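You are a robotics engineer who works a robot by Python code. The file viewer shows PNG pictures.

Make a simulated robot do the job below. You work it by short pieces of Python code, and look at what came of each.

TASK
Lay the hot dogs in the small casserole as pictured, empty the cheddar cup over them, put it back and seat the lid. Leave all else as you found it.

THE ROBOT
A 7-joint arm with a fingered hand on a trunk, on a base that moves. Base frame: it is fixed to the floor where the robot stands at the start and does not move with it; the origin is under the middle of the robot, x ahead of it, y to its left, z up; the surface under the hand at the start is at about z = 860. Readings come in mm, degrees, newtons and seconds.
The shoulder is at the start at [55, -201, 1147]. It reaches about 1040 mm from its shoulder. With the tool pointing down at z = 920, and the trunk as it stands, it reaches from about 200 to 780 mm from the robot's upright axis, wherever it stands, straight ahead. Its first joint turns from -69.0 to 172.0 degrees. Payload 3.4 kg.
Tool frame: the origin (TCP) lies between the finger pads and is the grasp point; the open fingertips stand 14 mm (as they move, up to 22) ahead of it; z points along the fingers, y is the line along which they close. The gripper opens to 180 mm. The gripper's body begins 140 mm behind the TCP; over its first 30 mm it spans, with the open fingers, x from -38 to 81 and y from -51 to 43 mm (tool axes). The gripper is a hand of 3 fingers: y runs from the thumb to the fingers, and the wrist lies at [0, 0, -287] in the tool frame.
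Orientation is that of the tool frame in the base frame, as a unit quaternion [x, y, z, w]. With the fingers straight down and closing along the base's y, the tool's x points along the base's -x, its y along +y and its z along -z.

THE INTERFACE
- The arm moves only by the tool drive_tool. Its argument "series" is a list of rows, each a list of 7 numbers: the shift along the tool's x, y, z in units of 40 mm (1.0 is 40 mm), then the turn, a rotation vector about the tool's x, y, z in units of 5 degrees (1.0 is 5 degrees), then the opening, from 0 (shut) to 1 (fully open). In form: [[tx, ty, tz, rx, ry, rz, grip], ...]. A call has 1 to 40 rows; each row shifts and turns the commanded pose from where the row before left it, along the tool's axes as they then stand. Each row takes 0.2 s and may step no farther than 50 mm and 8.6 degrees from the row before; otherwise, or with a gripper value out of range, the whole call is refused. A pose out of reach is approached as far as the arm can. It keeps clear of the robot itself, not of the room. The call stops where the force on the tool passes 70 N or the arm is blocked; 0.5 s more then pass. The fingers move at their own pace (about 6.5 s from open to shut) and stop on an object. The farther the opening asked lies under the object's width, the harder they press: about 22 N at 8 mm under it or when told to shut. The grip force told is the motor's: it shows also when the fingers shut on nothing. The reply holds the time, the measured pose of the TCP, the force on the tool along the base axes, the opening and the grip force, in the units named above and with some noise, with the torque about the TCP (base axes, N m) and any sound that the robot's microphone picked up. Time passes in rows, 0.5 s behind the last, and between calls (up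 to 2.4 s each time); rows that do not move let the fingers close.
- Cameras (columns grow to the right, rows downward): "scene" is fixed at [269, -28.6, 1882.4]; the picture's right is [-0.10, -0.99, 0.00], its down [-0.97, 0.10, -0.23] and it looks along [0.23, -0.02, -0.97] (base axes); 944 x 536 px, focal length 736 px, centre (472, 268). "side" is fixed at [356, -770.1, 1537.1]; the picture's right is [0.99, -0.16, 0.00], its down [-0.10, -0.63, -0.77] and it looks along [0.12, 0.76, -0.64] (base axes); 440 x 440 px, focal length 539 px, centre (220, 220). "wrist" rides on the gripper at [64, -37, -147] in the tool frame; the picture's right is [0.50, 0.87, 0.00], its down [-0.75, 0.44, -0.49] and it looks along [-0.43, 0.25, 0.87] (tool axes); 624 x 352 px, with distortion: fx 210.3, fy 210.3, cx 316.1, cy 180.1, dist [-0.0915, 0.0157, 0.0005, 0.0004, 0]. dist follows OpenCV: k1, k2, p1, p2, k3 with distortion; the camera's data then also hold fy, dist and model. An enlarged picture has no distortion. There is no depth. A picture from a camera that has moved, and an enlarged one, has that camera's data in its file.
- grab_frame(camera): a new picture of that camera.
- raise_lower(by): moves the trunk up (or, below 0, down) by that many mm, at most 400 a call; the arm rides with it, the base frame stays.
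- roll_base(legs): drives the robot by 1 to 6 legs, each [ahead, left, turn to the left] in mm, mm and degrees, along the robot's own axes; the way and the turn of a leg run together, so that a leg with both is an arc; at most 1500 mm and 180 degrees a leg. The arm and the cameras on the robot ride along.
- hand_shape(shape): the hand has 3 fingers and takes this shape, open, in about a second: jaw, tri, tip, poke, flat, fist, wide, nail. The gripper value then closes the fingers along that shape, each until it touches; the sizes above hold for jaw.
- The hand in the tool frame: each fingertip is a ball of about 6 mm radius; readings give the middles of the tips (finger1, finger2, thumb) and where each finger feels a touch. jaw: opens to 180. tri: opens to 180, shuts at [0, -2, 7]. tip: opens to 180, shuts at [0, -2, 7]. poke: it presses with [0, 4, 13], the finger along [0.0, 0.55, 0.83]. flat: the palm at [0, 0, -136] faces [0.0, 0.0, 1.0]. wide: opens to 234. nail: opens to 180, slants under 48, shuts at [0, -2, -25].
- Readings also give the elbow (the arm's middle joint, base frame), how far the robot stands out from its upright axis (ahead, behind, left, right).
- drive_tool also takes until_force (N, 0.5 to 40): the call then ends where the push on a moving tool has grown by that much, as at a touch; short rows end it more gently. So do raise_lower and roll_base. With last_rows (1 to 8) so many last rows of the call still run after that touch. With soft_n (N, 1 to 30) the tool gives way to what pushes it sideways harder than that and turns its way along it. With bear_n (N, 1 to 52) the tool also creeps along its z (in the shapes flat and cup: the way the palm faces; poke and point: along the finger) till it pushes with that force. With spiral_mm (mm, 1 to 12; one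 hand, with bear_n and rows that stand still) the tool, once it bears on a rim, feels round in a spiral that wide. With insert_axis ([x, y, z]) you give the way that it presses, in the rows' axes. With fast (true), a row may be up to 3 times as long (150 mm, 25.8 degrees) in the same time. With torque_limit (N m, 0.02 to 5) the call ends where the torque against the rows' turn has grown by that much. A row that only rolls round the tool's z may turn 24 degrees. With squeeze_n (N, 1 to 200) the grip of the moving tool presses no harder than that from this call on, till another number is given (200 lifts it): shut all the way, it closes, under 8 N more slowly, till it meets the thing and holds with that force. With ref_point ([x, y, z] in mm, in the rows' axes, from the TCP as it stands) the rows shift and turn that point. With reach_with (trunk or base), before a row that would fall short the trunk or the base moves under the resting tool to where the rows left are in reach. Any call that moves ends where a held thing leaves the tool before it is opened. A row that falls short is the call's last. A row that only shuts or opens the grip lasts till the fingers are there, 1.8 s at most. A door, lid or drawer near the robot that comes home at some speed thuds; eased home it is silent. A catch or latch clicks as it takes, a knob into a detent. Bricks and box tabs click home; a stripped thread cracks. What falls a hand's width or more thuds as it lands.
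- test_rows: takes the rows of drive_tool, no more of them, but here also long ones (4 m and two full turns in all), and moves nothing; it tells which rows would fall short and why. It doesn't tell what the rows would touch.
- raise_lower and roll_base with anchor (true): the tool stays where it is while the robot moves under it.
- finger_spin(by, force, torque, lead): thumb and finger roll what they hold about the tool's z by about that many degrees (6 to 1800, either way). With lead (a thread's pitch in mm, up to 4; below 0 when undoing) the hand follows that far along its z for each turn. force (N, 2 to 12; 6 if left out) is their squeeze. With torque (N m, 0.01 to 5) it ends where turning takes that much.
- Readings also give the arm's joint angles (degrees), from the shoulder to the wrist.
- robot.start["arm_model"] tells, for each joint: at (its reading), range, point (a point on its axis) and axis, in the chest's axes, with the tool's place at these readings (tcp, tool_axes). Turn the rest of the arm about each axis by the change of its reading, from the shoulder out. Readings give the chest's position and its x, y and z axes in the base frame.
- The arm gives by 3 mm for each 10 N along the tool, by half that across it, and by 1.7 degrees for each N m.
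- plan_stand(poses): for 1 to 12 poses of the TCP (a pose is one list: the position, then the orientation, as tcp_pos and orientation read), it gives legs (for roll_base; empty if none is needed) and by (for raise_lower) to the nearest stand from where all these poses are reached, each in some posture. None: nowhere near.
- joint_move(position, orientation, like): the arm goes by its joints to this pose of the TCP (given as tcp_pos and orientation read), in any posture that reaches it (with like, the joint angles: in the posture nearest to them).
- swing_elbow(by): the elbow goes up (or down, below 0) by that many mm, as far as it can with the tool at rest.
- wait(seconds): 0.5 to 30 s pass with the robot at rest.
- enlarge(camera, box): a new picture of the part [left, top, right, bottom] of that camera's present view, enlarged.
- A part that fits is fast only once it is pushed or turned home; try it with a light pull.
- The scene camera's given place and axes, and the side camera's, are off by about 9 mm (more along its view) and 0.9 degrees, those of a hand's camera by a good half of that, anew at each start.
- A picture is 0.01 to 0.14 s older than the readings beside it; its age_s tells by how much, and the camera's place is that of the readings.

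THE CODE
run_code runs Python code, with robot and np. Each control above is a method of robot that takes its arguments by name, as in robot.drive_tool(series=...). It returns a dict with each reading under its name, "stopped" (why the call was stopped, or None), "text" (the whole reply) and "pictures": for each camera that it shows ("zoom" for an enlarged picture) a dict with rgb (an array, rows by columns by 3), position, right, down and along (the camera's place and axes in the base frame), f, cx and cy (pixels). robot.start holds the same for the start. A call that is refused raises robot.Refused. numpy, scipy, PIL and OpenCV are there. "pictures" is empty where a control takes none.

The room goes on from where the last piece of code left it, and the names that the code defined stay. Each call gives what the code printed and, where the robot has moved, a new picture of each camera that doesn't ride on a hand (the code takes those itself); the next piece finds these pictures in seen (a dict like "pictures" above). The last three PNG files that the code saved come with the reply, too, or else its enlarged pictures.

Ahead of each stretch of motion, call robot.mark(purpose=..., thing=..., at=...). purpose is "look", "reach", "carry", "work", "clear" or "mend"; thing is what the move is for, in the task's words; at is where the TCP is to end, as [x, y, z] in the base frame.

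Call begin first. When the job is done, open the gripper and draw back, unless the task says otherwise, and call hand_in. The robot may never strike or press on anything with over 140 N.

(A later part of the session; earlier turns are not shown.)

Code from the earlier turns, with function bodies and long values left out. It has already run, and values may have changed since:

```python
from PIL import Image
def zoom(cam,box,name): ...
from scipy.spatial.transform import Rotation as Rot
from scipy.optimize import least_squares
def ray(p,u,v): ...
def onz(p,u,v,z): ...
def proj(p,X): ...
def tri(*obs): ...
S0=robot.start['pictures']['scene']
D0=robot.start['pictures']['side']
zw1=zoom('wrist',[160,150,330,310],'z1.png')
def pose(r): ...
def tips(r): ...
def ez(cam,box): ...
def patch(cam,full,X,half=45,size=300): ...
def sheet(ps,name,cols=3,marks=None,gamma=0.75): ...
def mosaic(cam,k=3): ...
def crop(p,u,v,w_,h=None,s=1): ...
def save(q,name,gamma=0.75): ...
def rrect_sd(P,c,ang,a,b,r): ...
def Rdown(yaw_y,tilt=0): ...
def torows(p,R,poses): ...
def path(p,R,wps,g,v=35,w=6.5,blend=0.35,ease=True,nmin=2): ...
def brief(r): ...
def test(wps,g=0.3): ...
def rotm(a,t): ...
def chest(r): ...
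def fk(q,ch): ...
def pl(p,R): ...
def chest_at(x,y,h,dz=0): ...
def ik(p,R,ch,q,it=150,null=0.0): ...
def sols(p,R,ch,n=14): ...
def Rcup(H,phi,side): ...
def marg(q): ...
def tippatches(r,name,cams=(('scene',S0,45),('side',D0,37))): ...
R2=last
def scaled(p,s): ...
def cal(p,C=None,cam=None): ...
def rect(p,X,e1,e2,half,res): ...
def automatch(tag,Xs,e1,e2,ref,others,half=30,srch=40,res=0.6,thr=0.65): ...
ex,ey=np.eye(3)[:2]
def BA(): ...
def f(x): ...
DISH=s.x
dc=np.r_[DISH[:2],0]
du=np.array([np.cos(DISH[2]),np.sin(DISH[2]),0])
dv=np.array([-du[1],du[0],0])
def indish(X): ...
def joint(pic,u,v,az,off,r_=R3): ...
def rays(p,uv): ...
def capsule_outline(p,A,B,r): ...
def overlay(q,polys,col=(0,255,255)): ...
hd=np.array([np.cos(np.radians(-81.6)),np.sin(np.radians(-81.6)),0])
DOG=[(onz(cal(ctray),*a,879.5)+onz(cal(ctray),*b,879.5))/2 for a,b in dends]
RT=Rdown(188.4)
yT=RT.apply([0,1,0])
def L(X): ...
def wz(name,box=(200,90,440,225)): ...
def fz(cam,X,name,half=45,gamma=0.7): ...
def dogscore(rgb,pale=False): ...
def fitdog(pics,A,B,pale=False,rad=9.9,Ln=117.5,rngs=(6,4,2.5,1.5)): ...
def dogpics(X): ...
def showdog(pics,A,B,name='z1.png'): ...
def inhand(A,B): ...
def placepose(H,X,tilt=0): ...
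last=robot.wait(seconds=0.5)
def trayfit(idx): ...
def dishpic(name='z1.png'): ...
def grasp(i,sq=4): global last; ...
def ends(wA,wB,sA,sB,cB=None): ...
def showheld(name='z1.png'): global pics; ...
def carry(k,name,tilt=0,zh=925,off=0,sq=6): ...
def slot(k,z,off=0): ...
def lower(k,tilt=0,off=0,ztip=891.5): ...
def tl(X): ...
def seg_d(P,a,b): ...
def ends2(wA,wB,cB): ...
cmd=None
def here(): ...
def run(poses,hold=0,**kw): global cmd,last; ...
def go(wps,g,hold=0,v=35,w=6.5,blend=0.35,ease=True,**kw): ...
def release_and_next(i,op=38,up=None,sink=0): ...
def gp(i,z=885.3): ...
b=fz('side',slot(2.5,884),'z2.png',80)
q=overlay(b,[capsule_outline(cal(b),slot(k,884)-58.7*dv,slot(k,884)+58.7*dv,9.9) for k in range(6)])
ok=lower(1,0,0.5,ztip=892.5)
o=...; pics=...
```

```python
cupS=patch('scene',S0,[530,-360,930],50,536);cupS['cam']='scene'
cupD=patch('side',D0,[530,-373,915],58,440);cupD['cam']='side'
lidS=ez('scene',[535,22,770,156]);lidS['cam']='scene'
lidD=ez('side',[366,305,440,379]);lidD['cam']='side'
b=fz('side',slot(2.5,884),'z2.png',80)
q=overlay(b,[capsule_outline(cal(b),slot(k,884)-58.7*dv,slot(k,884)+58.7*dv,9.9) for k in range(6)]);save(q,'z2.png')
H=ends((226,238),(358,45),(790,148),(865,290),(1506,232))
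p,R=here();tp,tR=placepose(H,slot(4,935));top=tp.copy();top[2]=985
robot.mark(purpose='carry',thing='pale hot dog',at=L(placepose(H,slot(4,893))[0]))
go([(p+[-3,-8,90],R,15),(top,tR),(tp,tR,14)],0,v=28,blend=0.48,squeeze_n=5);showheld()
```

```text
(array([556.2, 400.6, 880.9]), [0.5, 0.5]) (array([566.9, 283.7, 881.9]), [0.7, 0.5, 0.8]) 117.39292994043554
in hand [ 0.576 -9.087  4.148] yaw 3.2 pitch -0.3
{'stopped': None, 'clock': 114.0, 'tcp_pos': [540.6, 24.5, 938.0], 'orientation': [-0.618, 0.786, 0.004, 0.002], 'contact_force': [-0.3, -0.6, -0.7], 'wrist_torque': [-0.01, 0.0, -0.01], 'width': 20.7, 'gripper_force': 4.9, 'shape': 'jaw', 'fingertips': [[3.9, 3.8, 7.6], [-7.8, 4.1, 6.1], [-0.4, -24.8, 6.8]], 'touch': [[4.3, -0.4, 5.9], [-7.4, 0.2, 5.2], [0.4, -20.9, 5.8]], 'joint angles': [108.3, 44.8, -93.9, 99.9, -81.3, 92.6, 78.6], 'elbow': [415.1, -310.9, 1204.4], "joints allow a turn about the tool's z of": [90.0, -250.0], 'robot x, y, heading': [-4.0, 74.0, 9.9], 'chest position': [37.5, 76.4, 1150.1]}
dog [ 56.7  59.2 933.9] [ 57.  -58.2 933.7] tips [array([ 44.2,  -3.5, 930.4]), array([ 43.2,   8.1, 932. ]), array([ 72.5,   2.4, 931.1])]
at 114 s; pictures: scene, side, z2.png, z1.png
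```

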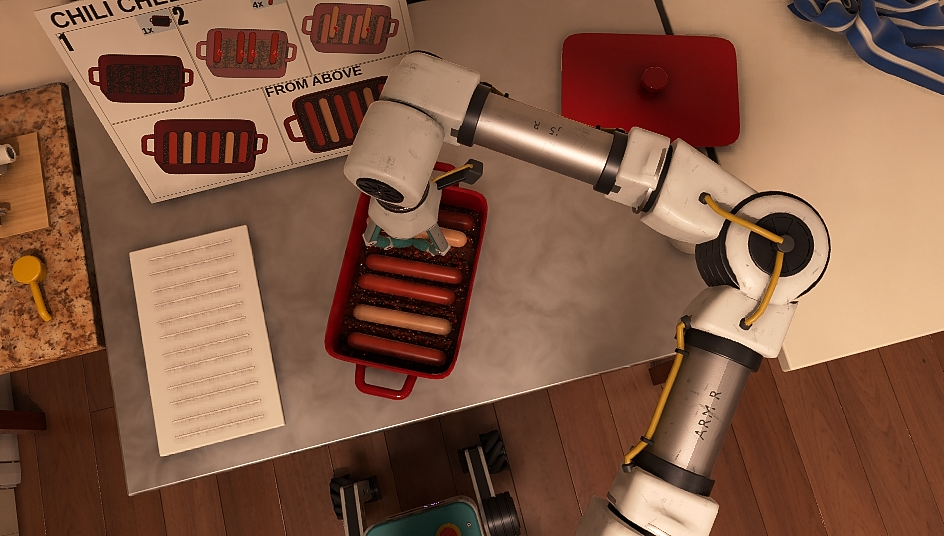

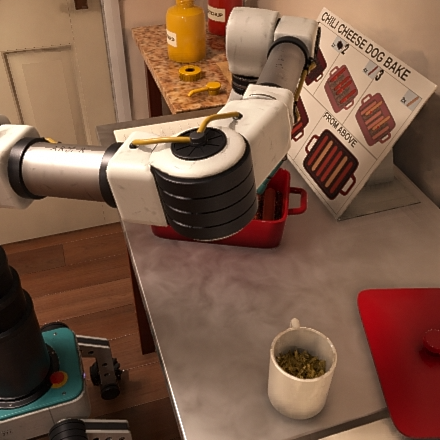

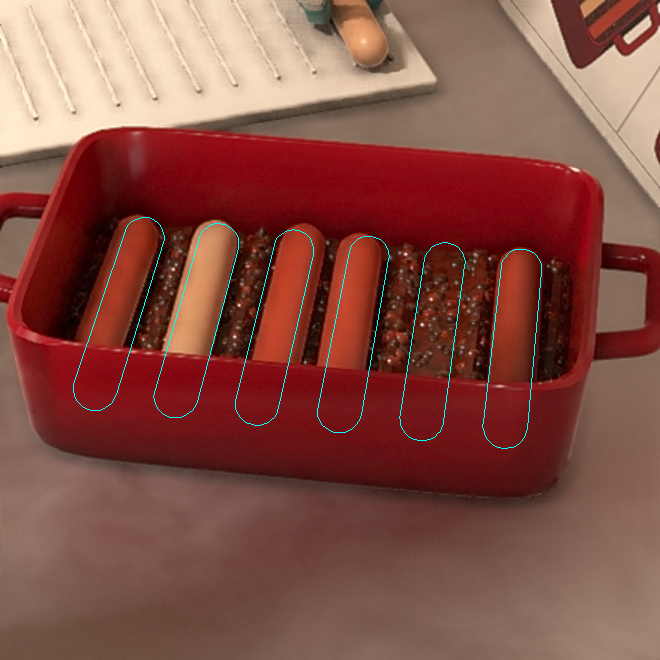

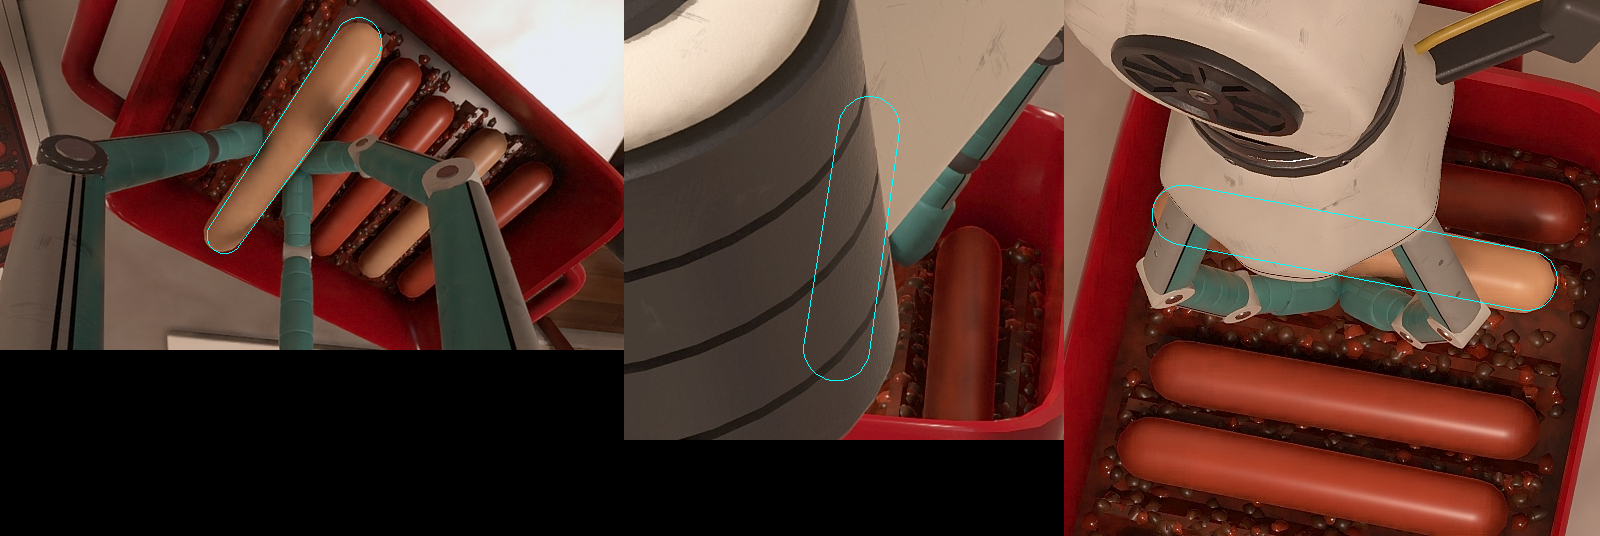

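```python
H=(H[0]+[0,-1.2,0],H[1])
ok=lower(4,0,-0.8,ztip=893)
if ok:
    p,R=here();robot.mark(purpose='clear',thing='pale hot dog',at=L(p+[0,0,80]))
    run([(p+[0,0,0.7],R,31/180)],hold=3)
showheld('z3.png')
save(scaled(cupS,1.5),'z1.png');save(scaled(cupD,2),'z2.png')
```

```text
{'stopped': None, 'clock': 116.4, 'tcp_pos': [538.3, 25.4, 900.6], 'orientation': [-0.618, 0.786, 0.004, 0.002], 'contact_force': [0.0, 0.0, -0.5], 'wrist_torque': [0.01, -0.02, 0.0], 'width': 20.7, 'gripper_force': 4.9, 'shape': 'jaw', 'fingertips': [[3.9, 3.8, 7.6], [-7.8, 4.1, 6.1], [-0.4, -24.8, 6.8]], 'touch': [[3.4, 0.2, 6.2], [-7.2, 0.6, 6.1], [0.4, -20.6, 6.6]], 'joint angles': [105.0, 45.3, -95.1, 101.1, -84.2, 89.5, 79.2], 'elbow': [419.2, -311.0, 1187.8], "joints allow a turn about the tool's z of": [90.0, -250.0], 'robot x, y, heading': [-4.0, 74.0, 9.9], 'chest position': [37.6, 76.4, 1150.0]}
dog [ 55.6   0.8 896.4] tips [array([ 41.7,  -3.3, 893. ]), array([ 40.8,   8.3, 894.6]), array([ 70. ,   2.6, 893.7])]
{'stopped': None, 'clock': 118.1, 'tcp_pos': [538.1, 25.4, 900.7], 'orientation': [-0.618, 0.786, 0.004, 0.002], 'contact_force': [0.3, -0.6, -0.3], 'mean force': [0.3, 0.03, -0.13], 'wrist_torque': [0.01, -0.01, 0.03], 'width': 34.5, 'gripper_force': 0.1, 'shape': 'jaw', 'fingertips': [[17.4, 11.3, 7.6], [-18.3, 10.6, 7.0], [0.2, -26.3, 6.7]], 'joint angles': [105.0, 45.3, -95.1, 101.1, -84.2, 89.5, 79.2], 'elbow': [419.2, -311.0, 1187.8], "joints allow a turn about the tool's z of": [90.0, -250.0], 'robot x, y, heading': [-4.0, 74.0, 9.9], 'chest position': [37.4, 76.4, 1150.1]}
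dog [ 55.3  59.4 896.6] [ 55.6 -58.  896.4] tips [array([ 34.8, -17.3, 893. ]), array([ 33.5,  18.4, 893.9]), array([ 71.4,   2. , 893.9])]
at 118 s; pictures: scene, side, z3.png, z1.png, z2.png
```

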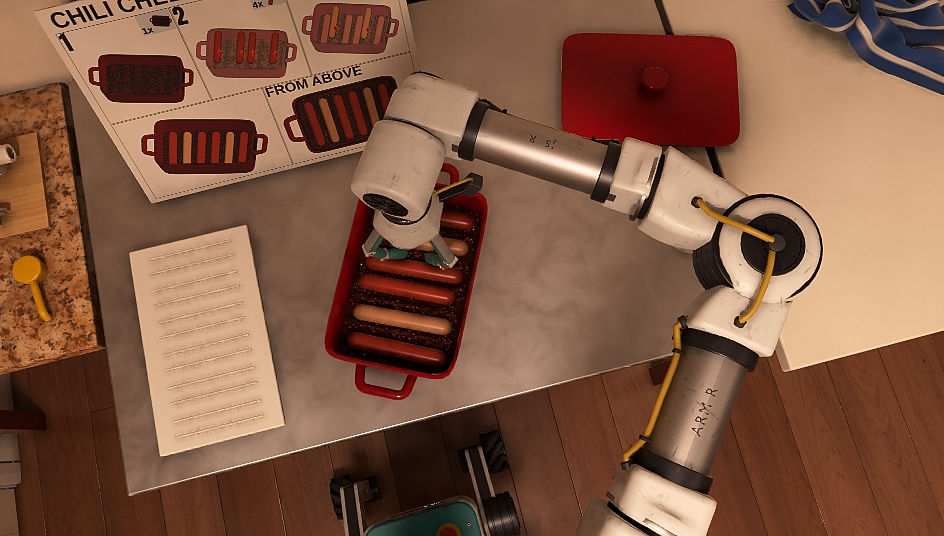

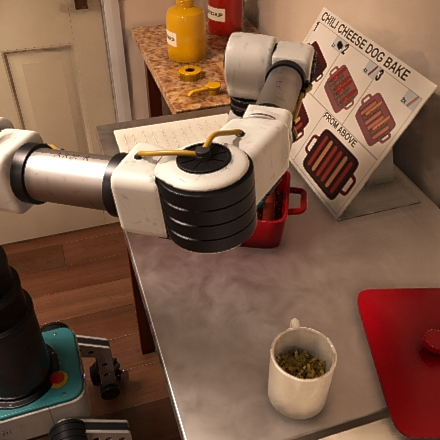

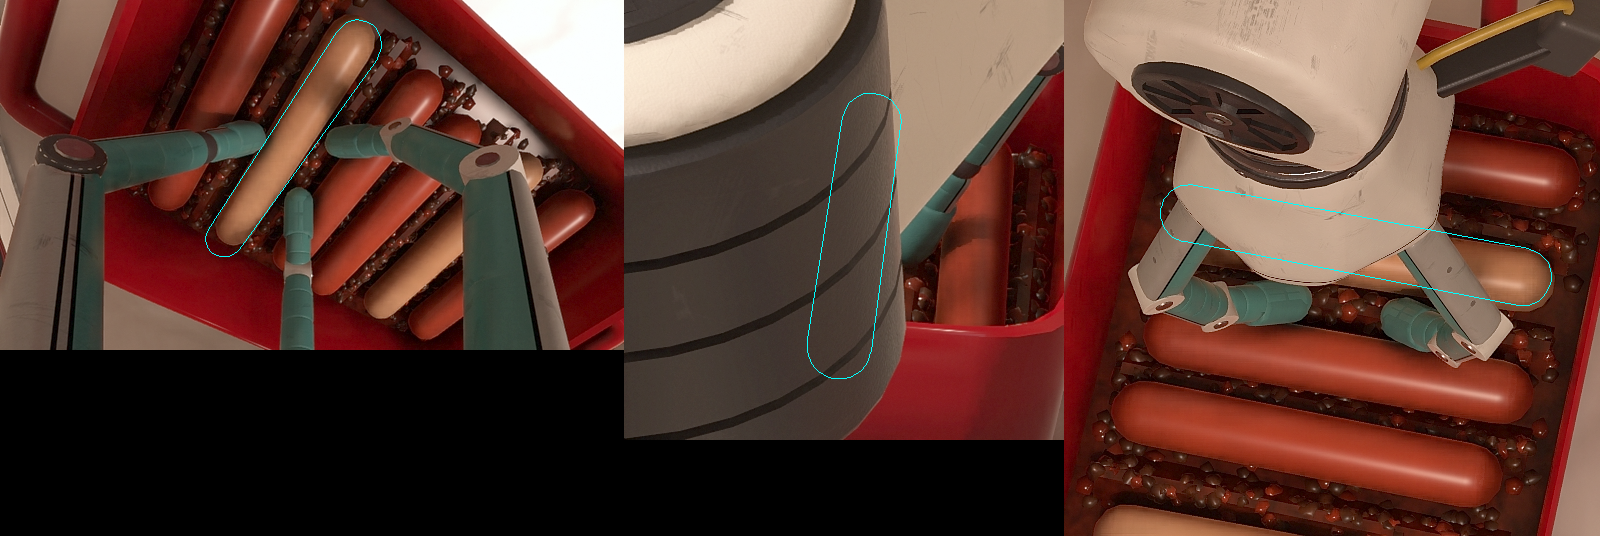

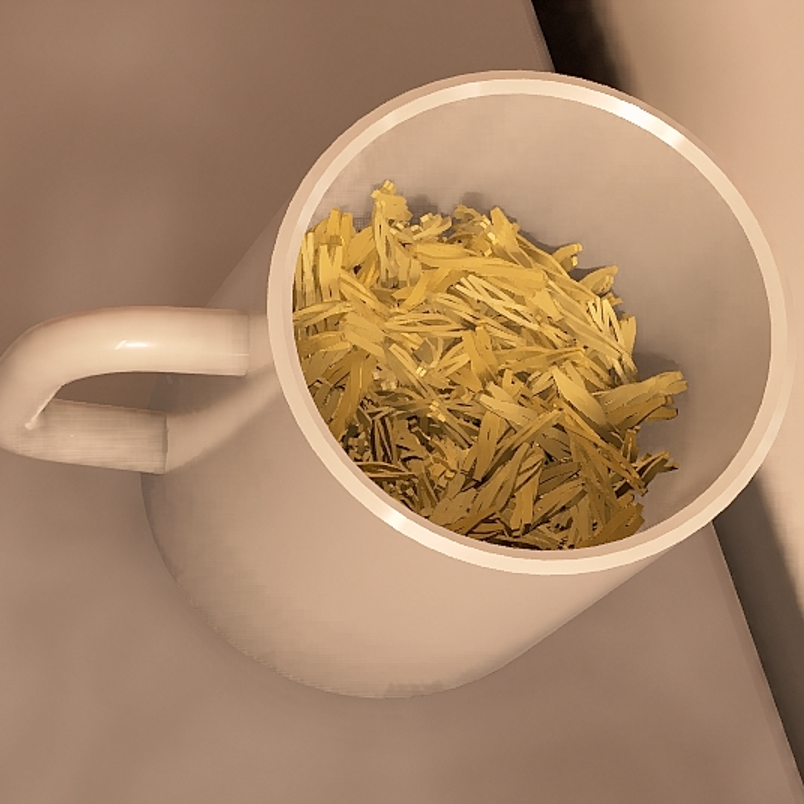

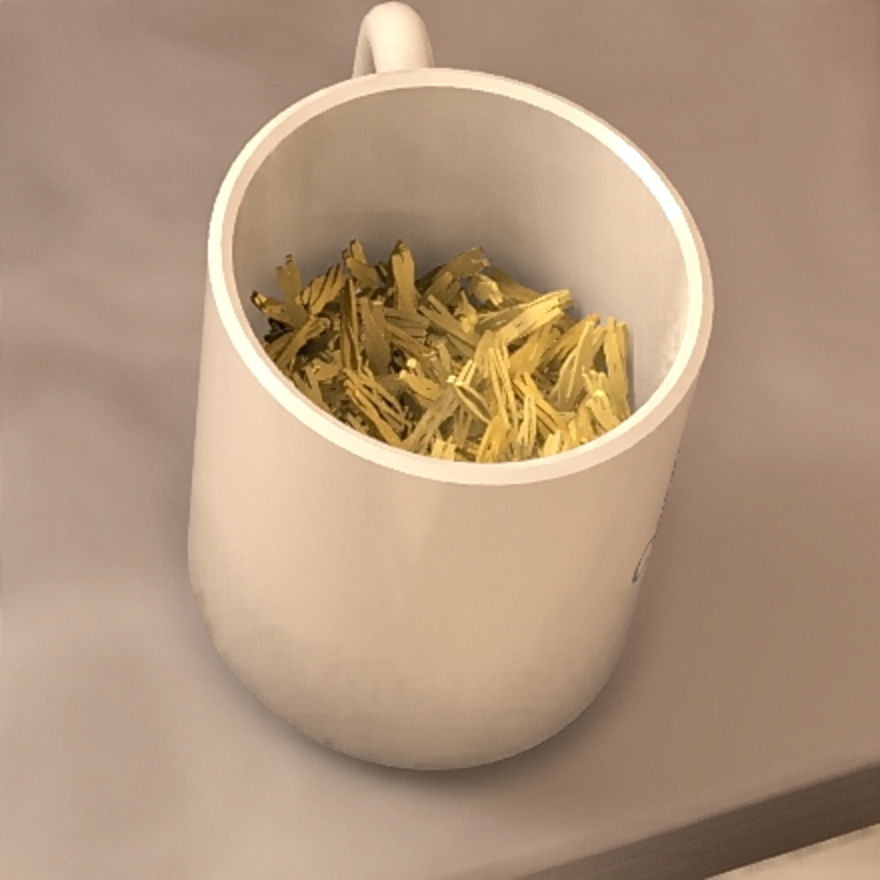

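```python
cs=cal(scaled(cupS,1.5));cd=cal(scaled(cupD,2));zw1['cam']='wrist'
ob=[(cs,uv) for uv in[(267,300),(515,71),(797,345),(548,575),(335,140),(710,143),(728,508),(345,495)]]+[(cd,uv) for uv in[(208,250),(432,68),(714,305),(495,486),(280,113),(620,133),(648,435),(290,415)]]+[(cal(zw1),uv) for uv in[(273,138),(330,95),(401,148),(343,192)]]
s=least_squares(lambda x:[np.linalg.norm(onz(p,*uv,x[2])[:2]-x[:2])-x[3] for p,uv in ob],[530,-373,958,40]);CUP=s.x;print(CUP,s.fun.round(1))
for z in(862,866,870): print('base',z,[round(np.linalg.norm(onz(p,*uv,z)[:2]-CUP[:2]),1) for p,uv in[(cs,(385,698)),(cs,(205,622)),(cs,(141,480)),(cd,(432,770)),(cd,(270,705)),(cd,(575,715)),(cal(zw1),(362,37))]])
for z in(900,930): print('wall',z,[round(np.linalg.norm(np.cross(np.r_[CUP[:2],z]-ray(p,*uv)[0],[0,0,1])@ray(p,*uv)[1])/np.linalg.norm(ray(p,*uv)[1][:2]),1) for p,uv in[(cd,(195,430)),(cd,(662,520)),(cs,(235,265)),(cs,(580,615))]])
hb=tri((cs,95,343),(cd,392,30),(cal(zw1),421,171));print('handle top corner',hb,np.degrees(np.arctan2(*(hb[0][:2]-CUP[:2])[::-1])),np.linalg.norm(hb[0][:2]-CUP[:2]))
print('handle low root',tri((cs,166,442),(cal(zw1),408,118)))
print('cheese top',tri((cs,386,190),(cd,478,255)))
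c2=cal(pics[2])
for k,a_,b_ in[(2,(1143,412),(1472,477)),(3,(1176,333),(1503,392)),(4,None,(1520,281)),(5,None,(1549,178))]:
    print(k,indish(slot(k,884))[0],None if a_ is None else indish(onz(c2,a_[0]-1064,a_[1],885)),indish(onz(c2,b_[0]-1064,b_[1],885)))
save(lidS,'z1.png');save(scaled(lidD,1.5),'z2.png')
```

```text
[ 536.801 -366.584  954.653   43.034] [ 0.1 -0.2 -0.4 -0.2  0.2  0.4 -0.1  0.8 -0.1  0.1 -0.1 -0.2  0.1 -0.1
 -0.3  0.2  1.  -0.1 -0.6 -0.5]
base 862 [np.float64(40.1), np.float64(40.6), np.float64(40.8), np.float64(39.6), np.float64(38.7), np.float64(39.6), np.float64(38.8)]
base 866 [np.float64(41.1), np.float64(42.1), np.float64(41.8), np.float64(41.9), np.float64(40.7), np.float64(40.8), np.float64(40.8)]
base 870 [np.float64(42.1), np.float64(43.6), np.float64(42.9), np.float64(44.2), np.float64(42.8), np.float64(42.1), np.float64(42.8)]
wall 900 [np.float64(41.7), np.float64(42.2), np.float64(42.5), np.float64(41.4)]
wall 930 [np.float64(41.7), np.float64(42.2), np.float64(42.5), np.float64(41.4)]
handle top corner (array([ 545.2, -300.7,  936. ]), [0.4, 0.7, 0.8]) 82.73527704234819 66.41672276761614
handle low root (array([ 539.1, -322.7,  889.6]), [0.9, 0.9])
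cheese top (array([ 556.1, -351.1,  938.2]), [9.8, 9.8])
2 -18.3 [-14.1  61.4 885. ] [-14.3 -54.3 885. ]
3 19.0 [ 15.3  56.6 885. ] [ 16.9 -58.8 885. ]
4 56.3 None [ 56.7 -56.6 885. ]
5 93.6 None [ 95.2 -59.1 885. ]
at 118 s; pictures: z1.png, z2.png
```

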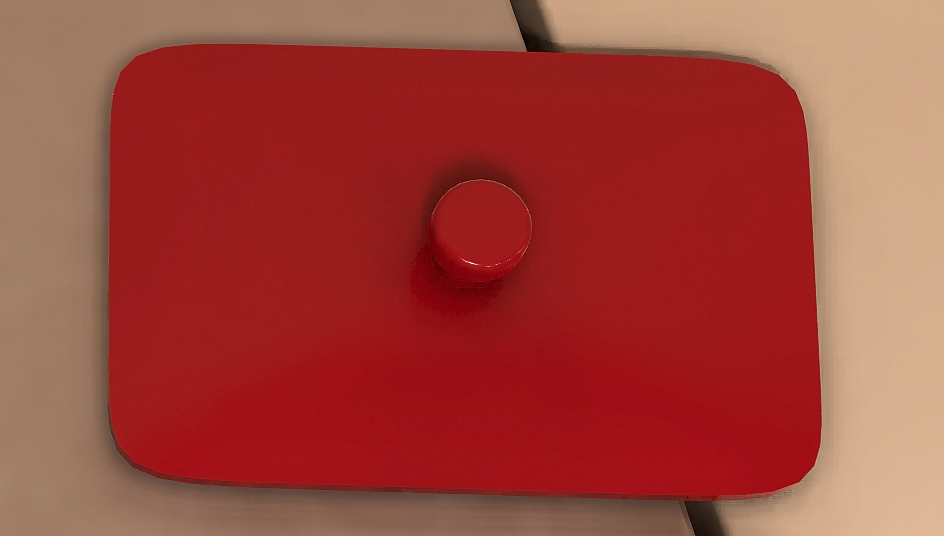

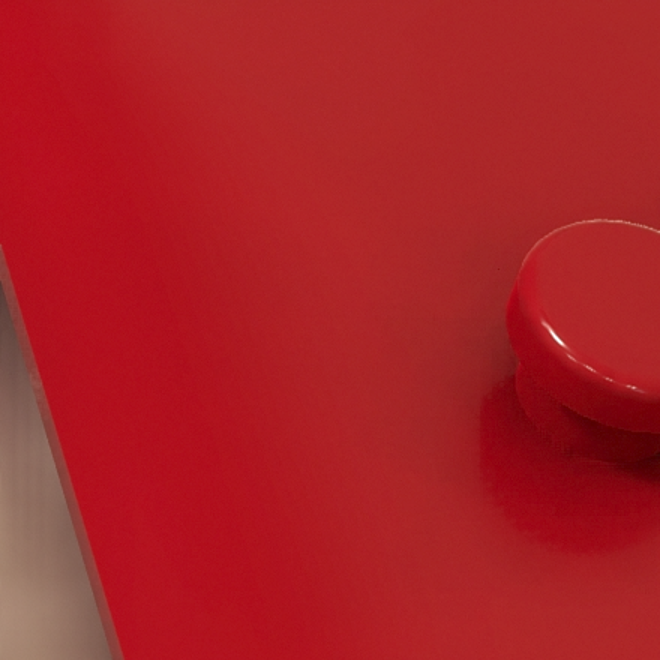

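```python
PHI=35;H1=-65
RG_=Rcup(H1,PHI,-1);G=np.r_[CUP[:2],913.];PG=G-RG_.apply([0,-5,7])
def fingerpts(r):
    out=[]
    dip=np.interp(r,[28,96],[42,91]);kn=np.interp(r,[28,96],[64,75])
    for az in(30,150,-90):
        e=np.array([np.cos(np.radians(az)),np.sin(np.radians(az)),0]);J=[e*r+[0,0,7],e*dip+[0,0,-23],e*kn+[0,0,-78],e*35+[0,0,-165]];rad=[6.5,9,11,11]
        for i in range(3):
            for t in np.linspace(0,1,8): out.append([*(J[i]*(1-t)+J[i+1]*t),rad[i]*(1-t)+rad[i+1]*t])
    return np.array(out)
def ring(c,a,b,r,n=24): t=np.linspace(0,2*np.pi,n,endpoint=False);return c+r*(np.outer(np.cos(t),a)+np.outer(np.sin(t),b))
ez_=np.array([0,0,1.])
body=np.concatenate([ring(np.array([0,0,z]),ex,ey,r) for z,r in[(-140,52),(-170,52),(-200,45),(-235,50),(-287,55),(-345,55)]])
ce=np.array([.866,-.5,0]);cn=np.array([.5,.866,0])
camp=np.array([ce*r+cn*s+[0,0,z] for r in(55,75,90) for s in(-16,0,16) for z in(-138,-155,-175)])
cupW=np.concatenate([ring(np.r_[CUP[:2],z],ex,ey,43) for z in(861,880,900,920,940,955)])
hdl=np.array([np.cos(np.radians(83)),np.sin(np.radians(83)),0])
cupW=np.r_[cupW,[np.r_[CUP[:2],z]+hdl*r for z in(884,942) for r in(55,74)]]
CT=dict(pts=RG_.inv().apply(cupW-PG),rim=RG_.inv().apply(CUP[:3]-PG),R=RG_.inv())
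def clearance(P,rad=0):
    d2=np.maximum(rrect_sd(P,DISH[:2],DISH[2],130,88,25),0);d=np.hypot(d2,np.maximum(P[:,2]-931,0))
    h2=np.maximum(rrect_sd(P,DISH[:2],DISH[2],162,40,10),0);d=np.minimum(d,np.hypot(h2,np.maximum(P[:,2]-924,0)))
    return (np.minimum(d,P[:,2]-860)-rad).min()
FP=fingerpts(52)
def clear_all(p,R): return dict(cup=clearance(p+R.apply(CT['pts'])),fing=clearance(p+R.apply(FP[:,:3]),FP[:,3]),cam=clearance(p+R.apply(camp)),body=clearance(p+R.apply(body)))
def pourpose(th,u,Hp=-85,v=14,lipoff=10,need=dict(cup=12,fing=12,cam=14,body=25)):
    d=np.array([np.cos(np.radians(Hp)),np.sin(np.radians(Hp)),0]);T=Rot.from_rotvec(np.cross(ez_,d)*np.radians(th))
    R=T*Rot.from_euler('z',Hp-(H1+lipoff),degrees=True)*CT['R'].inv()
    lip=R.apply(CT['rim'])+T.apply(d*40);X=dc+du*u+dv*v
    for z in np.arange(940,1200,1.):
        X[2]=z;c=clear_all(X-lip,R)
        if all(c[k]>=need[k] for k in c): break
    return X-lip,R
def uof(th): return np.interp(th,[70,120],[-58,58])
ch=chest(last);q=np.array(last['joint angles'])
for nm,p,R in[('pre',PG+[0,0,100],RG_),('grasp',PG,RG_)]+[(th,*pourpose(th,uof(th))) for th in(0,35,60,75,90,105,120,130,140,150)]:
    q,ok,el=ik(p,R,ch,q,60);print(nm,p.round(),ok,q.round(),el.round(),'rim z',(p+R.apply(CT['rim']))[2].round(),{k:round(v) for k,v in clear_all(p,R).items()})
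# clearance of the open fingers to the cup and its handle on a vertical way down
for r in(66,72):
    F=fingerpts(r);m=[]
    for dz in range(0,110,5):
        P=PG+[0,0,dz]+RG_.apply(F[:,:3]);rad=np.linalg.norm(P[:,:2]-CUP[:2],axis=1)
        dcup=np.hypot(np.maximum(rad-43,0),np.maximum(P[:,2]-955,0))-F[:,3]
        Q=P-np.r_[CUP[:2],0];dh=np.sqrt(np.maximum(np.abs(Q@hdl-58)-16,0)**2+np.maximum(np.abs(Q@np.cross(ez_,hdl))-6,0)**2+np.maximum(P[:,2]-943,0)**2)-F[:,3]
        m.append((dcup.min(),dh.min(),(P[:,2]-F[:,3]).min()-860))
    print(r,np.min(m,0))
p,R=here()
test([(p+[0,0,75],R),(PG+[0,30,110],RG_),(PG,RG_),(PG+[0,0,90],RG_)]+[pourpose(th,uof(th)) for th in(35,60,75,90,105,120,130,140,150)],0.6)
```

```text
pre [ 531. -365. 1019.] True [ 127.   83. -100.  115. -114.  114.    5.] [ 222. -473. 1184.] rim z 1055.0 {'cup': 101, 'fing': 121, 'cam': 295, 'body': 244}
grasp [ 531. -365.  919.] True [ 119.   85. -107.  118. -120.  103.   13.] [ 216. -476. 1165.] rim z 955.0 {'cup': 1, 'fing': 21, 'cam': 195, 'body': 144}
0 [ 435.  113. 1001.] True [ 119.    9. -105.   87.  -68.  115.   88.] [ 447.  -77. 1286.] rim z 1037.0 {'cup': 12, 'fing': 32, 'cam': 207, 'body': 177}
35 [ 434.  125. 1018.] True [116.  32. -92. 102. -67.  95.  84.] [ 439. -229. 1261.] rim z 1045.0 {'cup': 13, 'fing': 69, 'cam': 219, 'body': 221}
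60 [ 434.  121. 1014.] True [106.  50. -85. 112. -65.  78.  74.] [ 397. -339. 1194.] rim z 1028.0 {'cup': 13, 'fing': 55, 'cam': 167, 'body': 186}
75 [ 446.  111. 1002.] True [ 95.  61. -82. 114. -60.  66.  59.] [ 353. -393. 1147.] rim z 1007.0 {'cup': 13, 'fing': 35, 'cam': 116, 'body': 143}
90 [480.  90. 991.] True [ 82.  68. -79. 109. -47.  58.  36.] [ 313. -424. 1111.] rim z 986.0 {'cup': 12, 'fing': 18, 'cam': 63, 'body': 96}
105 [515.  67. 999.] True [ 70.  70. -75. 103. -29.  58.  13.] [ 294. -433. 1086.] rim z 985.0 {'cup': 12, 'fing': 21, 'cam': 31, 'body': 66}
120 [ 549.   43. 1003.] True [ 61.  67. -72.  94. -13.  64.  -5.] [ 294. -425. 1055.] rim z 981.0 {'cup': 12, 'fing': 14, 'cam': 21, 'body': 37}
130 [ 550.   33. 1015.] True [ 56.  66. -70.  93.  -4.  67. -13.] [ 289. -422. 1037.] rim z 989.0 {'cup': 25, 'fing': 13, 'cam': 16, 'body': 29}
140 [ 551.   23. 1066.] True [ 53.  66. -66.  95.   5.  69. -16.] [ 287. -422. 1032.] rim z 1036.0 {'cup': 77, 'fing': 51, 'cam': 15, 'body': 52}
150 [ 552.   13. 1089.] True [ 50.  64. -64.  95.  12.  72. -21.] [ 287. -415. 1015.] rim z 1055.0 {'cup': 102, 'fing': 58, 'cam': 15, 'body': 32}
66 [ 5.106 25.571 13.716]
72 [10.083 27.835 10.735]
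every row is in reach
fingertips at the last pose, as now bent (base frame): [[535.0, 25.0, 1077.0], [542.0, 10.0, 1109.0], [574.0, 26.0, 1090.0]]
at 118 s; pictures: scene, side
```

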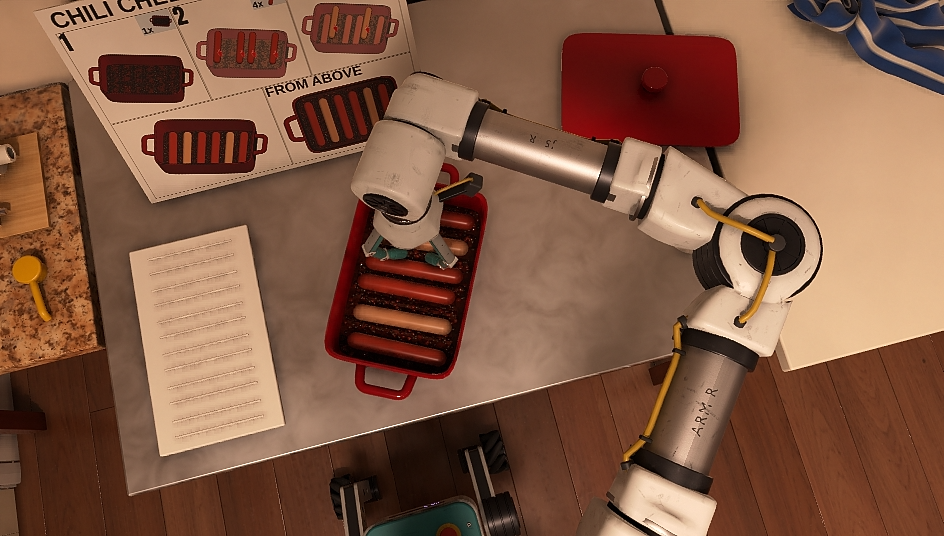

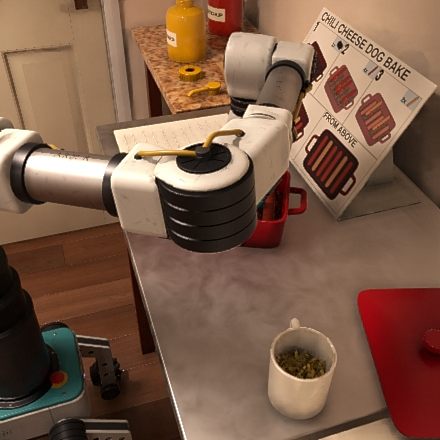

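```python
p,R=here()
P_=path(p,R,[(p+[0,0,95],R,18),(PG+[0,12,100],RG_),(PG+[0,0,55],RG_,12)],lambda s:(31 if s<0.06 else 134)/180,v=26,blend=0.48)
print(len(P_),robot.test_rows(series=torows(p,R,P_))['text'])
robot.mark(purpose='reach',thing='cheddar cup',at=L(PG))
run(P_)
def cupoverlay(q,c,Rc,h=94.7):
    a,b,n=Rc.as_matrix().T;pc=cal(q)
    hpts=np.array([c+Rc.apply(hdl*r+[0,0,z]) for r,z in[(43,-18),(68,-18),(68,-65),(43,-65)]])
    return overlay(q,[proj(pc,ring(c,a,b,43,48)),proj(pc,ring(c-n*(h-5),a,b,41,48)),proj(pc,hpts)])
def cuppics(c,Rc,name='z1.png'):
    global pics
    a=ez('wrist',[130,60,500,270]);a['cam']='wrist'
    b=patch('side',D0,c-[0,0,20],90,440);b['cam']='side'
    s=patch('scene',S0,c,100,536);s['cam']='scene';pics=[a,b,s]
    im=Image.new('RGB',(1600,536));x=0
    for q in pics:
        q=cupoverlay(q,c,Rc);im.paste(Image.fromarray((255*(q['rgb']/255.)**.8).astype('uint8')),(x,0));x+=q['rgb'].shape[1]
    im.save(name)
cuppics(CUP[:3],Rot.identity());dishpic('z2.png')
T=tips(last);print('tip radii',np.linalg.norm(T[:,:2]-CUP[:2],axis=1),T[:,2])
```

```text
26 every row is in reach
fingertips at the last pose, as now bent (base frame): [[527.0, -387.0, 978.0], [515.0, -360.0, 958.0], [555.0, -358.0, 969.0]]
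{'stopped': None, 'clock': 124.7, 'tcp_pos': [528.5, -365.1, 973.8], 'orientation': [0.804, -0.513, 0.256, 0.16], 'contact_force': [0.0, -0.3, -0.1], 'wrist_torque': [-0.02, 0.0, -0.01], 'width': 135.9, 'gripper_force': 0.1, 'shape': 'jaw', 'fingertips': [[62.9, 36.9, 7.5], [-63.9, 36.5, 6.8], [0.1, -73.8, 8.0]], 'joint angles': [128.0, 83.8, -106.9, 118.6, -116.0, 110.2, 10.3], 'elbow': [215.8, -476.4, 1177.0], "joints allow a turn about the tool's z of": [160.0, -180.0], 'robot x, y, heading': [-4.0, 74.0, 9.9], 'chest position': [36.3, 74.4, 1150.8]}
tip radii [67.256 68.513 66.939] [1003.66   931.275  967.711]
at 125 s; pictures: scene, side, z1.png, z2.png
```

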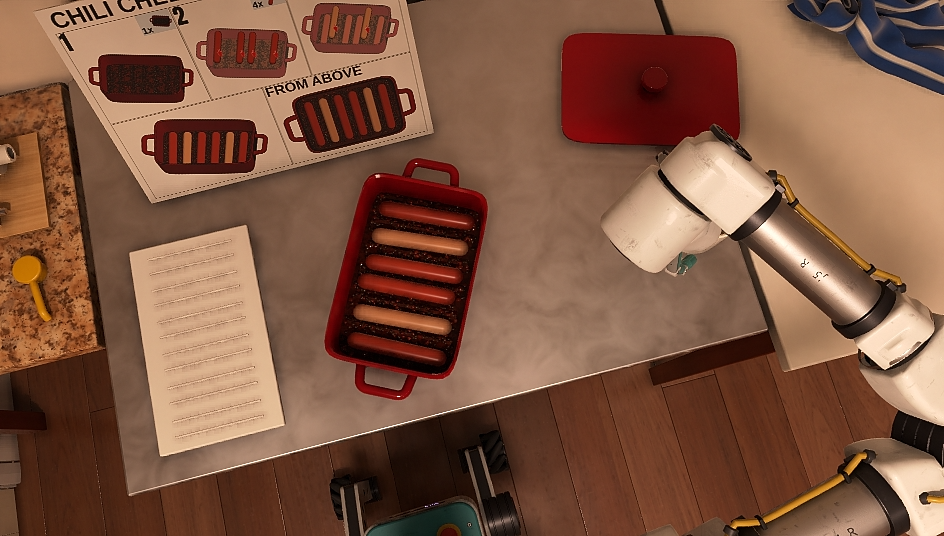

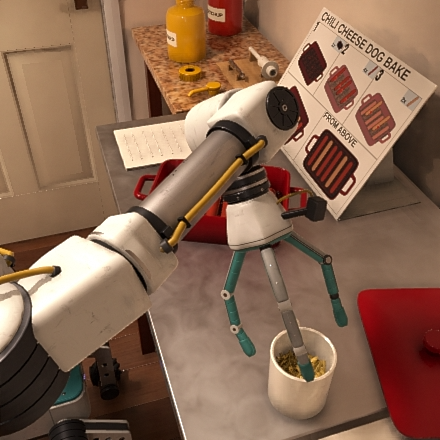

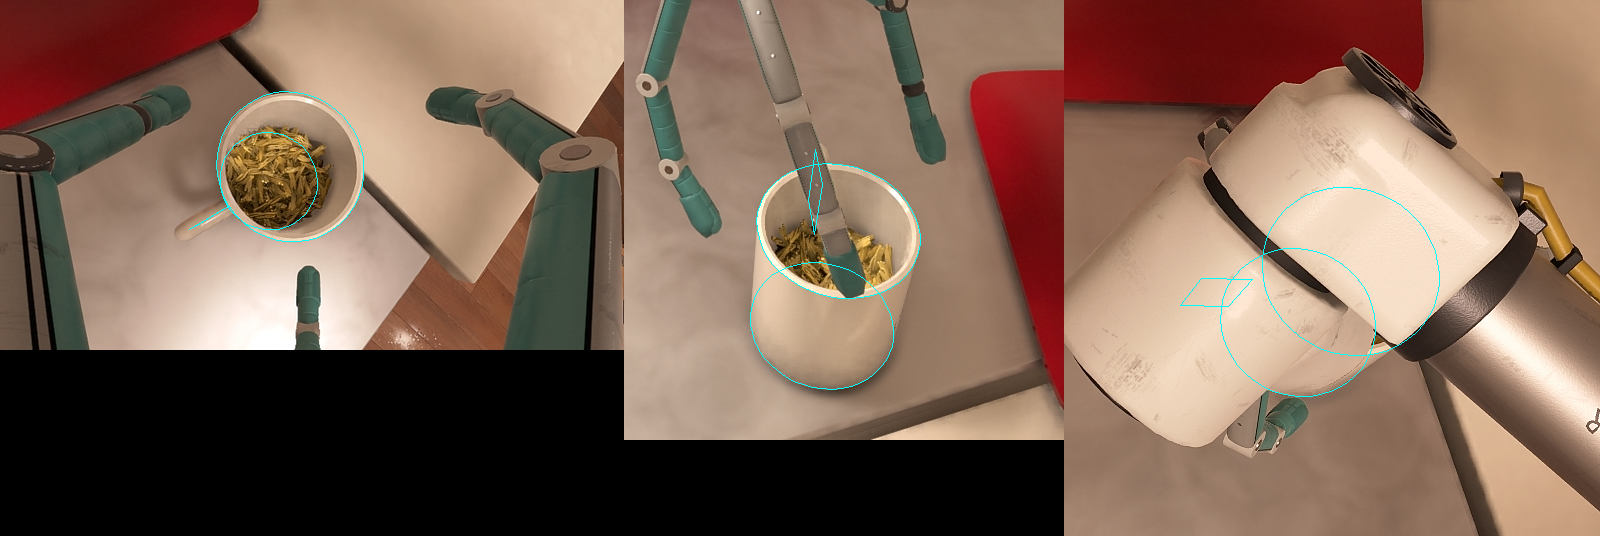

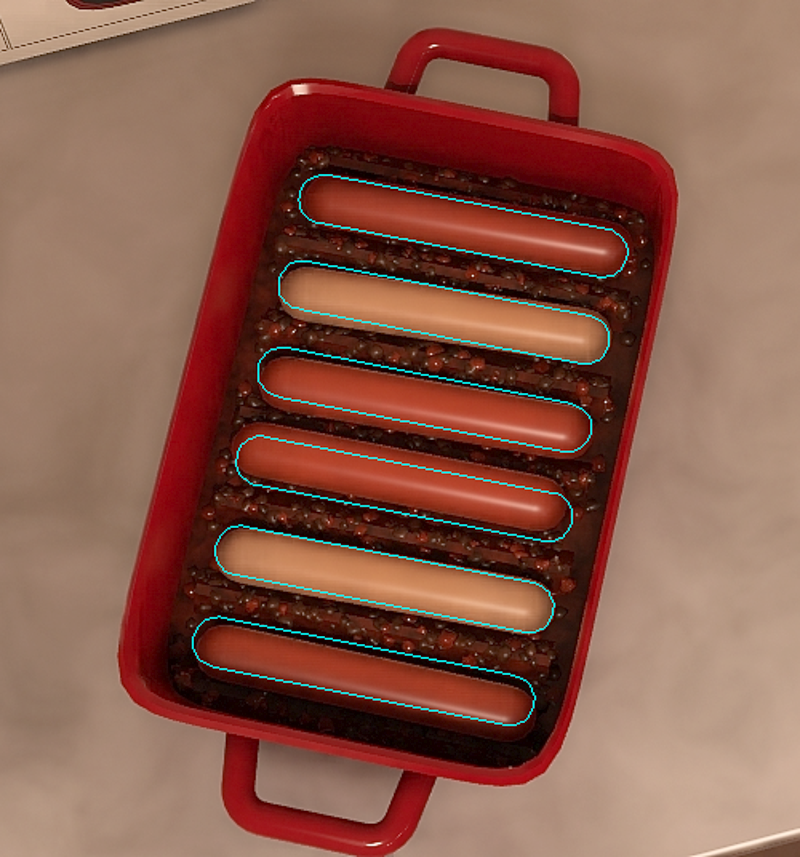

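```python
def arm(r):
    t,Q,pts,axs=fk(np.array(r['joint angles']),chest(r));d=np.array(r['tcp_pos'])-t;return pts+d,axs
S0['cam']='scene';D0['cam']='side'
def along_axis(p,uv,P,a):
    o,d=ray(cal(p),*uv);x=np.linalg.lstsq(np.stack([a,-d],1),o-P,rcond=None)[0];return round(x[0],1),round(np.linalg.norm(P+a*x[0]-o-d*x[1]),1)
pts,axs=arm(last);print('cap now',along_axis(D0,(281,104),pts[5],axs[5]),axs[5])
pts,axs=arm(robot.start);print('cap start',along_axis(D0,(253,155),pts[5],axs[5]),'other cap',along_axis(S0,(842,272),pts[5],axs[5]))
pts,axs=arm(R2);print(pts,axs)
for nm,uv in[('housing',(268,78)),('housing',(376,92)),('housing',(252,125)),('housing',(365,168)),('wrist body',(228,235)),('wrist body',(340,255)),('tube',(395,110)),('tube',(388,179)),('tube',(558,128)),('tube',(545,195)),('j5',(572,118)),('j5',(590,213)),('elbow',(808,232)),('elbow',(752,169))]:
    X=onz(cal(S0),*uv,np.interp(uv[0],[290,760],[pts[5][2],pts[3][2]+30]));print(nm,'j6',round((X-pts[5])@axs[5]),'j5',round((X-pts[5])@axs[4]))
print('elbow cap top',along_axis(S0,(766,238),pts[3],axs[3]),'elbow bottom',along_axis(D0,(190,118),pts[3],axs[3]),along_axis(D0,(190,144),pts[3],axs[3]))
q=np.array(last['joint angles'])
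for th in(0,35,60,75,90,105,120,130,140,150):
    p,R=pourpose(th,uof(th));q,ok,el=ik(p,R,ch,q,60);t,Q,pts,axs=fk(q,ch);print(th,q.round(),'wrist',pts[5].round(),'j6',axs[5].round(2),'cap',(pts[5]-105*axs[5]).round(),'elbow',el.round(),axs[3].round(2))
```

```text
cap now (np.float64(-99.0), np.float64(4.2)) [-0.497  0.65  -0.574]
cap start (np.float64(-104.9), np.float64(0.6)) other cap (np.float64(31.8), np.float64(0.3))
[[  79.033  -43.242 1144.076]
 [  91.97  -117.016 1144.195]
 [ 188.18  -167.034 1183.78 ]
 [ 423.598 -254.953 1285.983]
 [ 468.752 -152.672 1324.148]
 [ 438.622   90.151 1377.715]
 [ 438.816   89.95  1322.713]] [[ 0.172 -0.985  0.002]
 [ 0.41   0.07  -0.909]
 [ 0.834 -0.433  0.343]
 [-0.438 -0.139  0.888]
 [ 0.147  0.964  0.223]
 [-0.988  0.151 -0.004]
 [ 0.003 -0.003 -1.   ]]
housing j6 -108 j5 23
housing j6 -106 j5 -56
housing j6 -70 j5 30
housing j6 -45 j5 -53
wrist body j6 14 j5 37
wrist body j6 22 j5 -41
tube j6 -93 j5 -72
tube j6 -38 j5 -71
tube j6 -94 j5 -198
tube j6 -39 j5 -189
j5 j6 -104 j5 -209
j5 j6 -28 j5 -225
elbow j6 -28 j5 -400
elbow j6 -78 j5 -358
elbow cap top (np.float64(56.3), np.float64(1.5)) elbow bottom (np.float64(-28.3), np.float64(29.0)) (np.float64(-56.7), np.float64(44.6))
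0 [ 119.    9. -105.   87.  -68.  115.   88.] wrist [ 450.  277. 1236.] j6 [-0.99  0.11 -0.02] cap [ 554.  265. 1238.] elbow [ 447.  -77. 1286.] [-0.37  0.2   0.91]
35 [116.  32. -92. 102. -67.  95.  84.] wrist [ 463.  125. 1304.] j6 [-0.98  0.16  0.1 ] cap [ 566.  109. 1294.] elbow [ 439. -229. 1261.] [-0.31 -0.02  0.95]
60 [106.  50. -85. 112. -65.  78.  74.] wrist [ 474.    2. 1272.] j6 [-0.93  0.26  0.26] cap [ 571.  -26. 1245.] elbow [ 397. -339. 1194.] [-0.21 -0.09  0.97]
75 [ 95.  61. -82. 114. -60.  66.  59.] wrist [ 491.  -71. 1220.] j6 [-0.81  0.36  0.47] cap [ 576. -109. 1171.] elbow [ 353. -393. 1147.] [-0.08 -0.08  0.99]
90 [ 82.  68. -79. 109. -47.  58.  36.] wrist [ 529. -142. 1153.] j6 [-0.5   0.42  0.76] cap [ 582. -186. 1074.] elbow [ 313. -424. 1111.] [ 0.09 -0.06  0.99]
105 [ 70.  70. -75. 103. -29.  58.  13.] wrist [ 567. -199. 1094.] j6 [-0.12  0.32  0.94] cap [ 579. -232.  996.] elbow [ 294. -433. 1086.] [ 0.22 -0.05  0.97]
120 [ 61.  67. -72.  94. -13.  64.  -5.] wrist [ 603. -239. 1026.] j6 [0.21 0.12 0.97] cap [ 580. -251.  924.] elbow [ 294. -425. 1055.] [ 0.34 -0.06  0.94]
130 [ 56.  66. -70.  93.  -4.  67. -13.] wrist [ 604. -248.  988.] j6 [ 0.36 -0.02  0.93] cap [ 566. -246.  891.] elbow [ 289. -422. 1037.] [ 0.39 -0.07  0.92]
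140 [ 53.  66. -66.  95.   5.  69. -16.] wrist [ 604. -249.  990.] j6 [ 0.43 -0.17  0.89] cap [ 559. -232.  897.] elbow [ 287. -422. 1032.] [ 0.38 -0.1   0.92]
150 [ 50.  64. -64.  95.  12.  72. -21.] wrist [ 603. -241.  966.] j6 [ 0.51 -0.29  0.81] cap [ 549. -211.  881.] elbow [ 287. -415. 1015.] [ 0.41 -0.12  0.9 ]
at 125 s; pictures: none, as the robot has not moved
```

```python
go([(PG,RG_)],134/180,v=8,until_force=4)
if not last['stopped']:
    last=robot.drive_tool(series=[[0,0,0,0,0,0,0]]*3,squeeze_n=18);brief(last)
cuppics(CUP[:3],Rot.identity())
T=tips(last);print('tip radii',np.linalg.norm(T[:,:2]-CUP[:2],axis=1),T[:,2])
```

```text
{'stopped': None, 'clock': 127.5, 'tcp_pos': [530.3, -364.5, 921.0], 'orientation': [0.804, -0.512, 0.256, 0.16], 'contact_force': [0.4, 0.2, -1.0], 'wrist_torque': [0.01, -0.03, 0.03], 'width': 135.9, 'gripper_force': 0.1, 'shape': 'jaw', 'fingertips': [[62.9, 36.9, 7.5], [-63.9, 36.5, 6.8], [0.1, -73.8, 8.0]], 'joint angles': [122.1, 84.4, -109.2, 119.5, -119.4, 104.5, 14.1], 'elbow': [218.4, -480.2, 1169.2], "joints allow a turn about the tool's z of": [160.0, -180.0], 'robot x, y, heading': [-4.0, 74.0, 9.9], 'chest position': [36.4, 74.3, 1150.8]}
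{'stopped': None, 'clock': 130.2, 'tcp_pos': [530.5, -364.1, 921.1], 'orientation': [0.804, -0.513, 0.256, 0.158], 'contact_force': [0.6, 0.8, -0.3], 'mean force': [0.13, 0.26, 0.08], 'wrist_torque': [0.15, 0.01, -0.03], 'width': 83.8, 'gripper_force': 18.2, 'shape': 'jaw', 'fingertips': [[42.0, 26.5, 7.2], [-39.0, 24.0, 7.2], [-0.4, -48.4, 5.6]], 'touch': [[40.6, 24.1, 3.4], [-38.5, 21.0, 8.4], [0.2, -45.8, 6.1]], 'joint angles': [122.1, 84.4, -109.1, 119.4, -119.2, 104.4, 14.0], 'elbow': [218.4, -480.2, 1169.2], "joints allow a turn about the tool's z of": [160.0, -180.0], 'robot x, y, heading': [-4.0, 74.0, 9.9], 'chest position': [36.5, 74.6, 1150.8]}
tip radii [45.935 43.343 43.832] [939.071 892.622 916.7  ]
at 130 s; pictures: scene, side, z1.png
```

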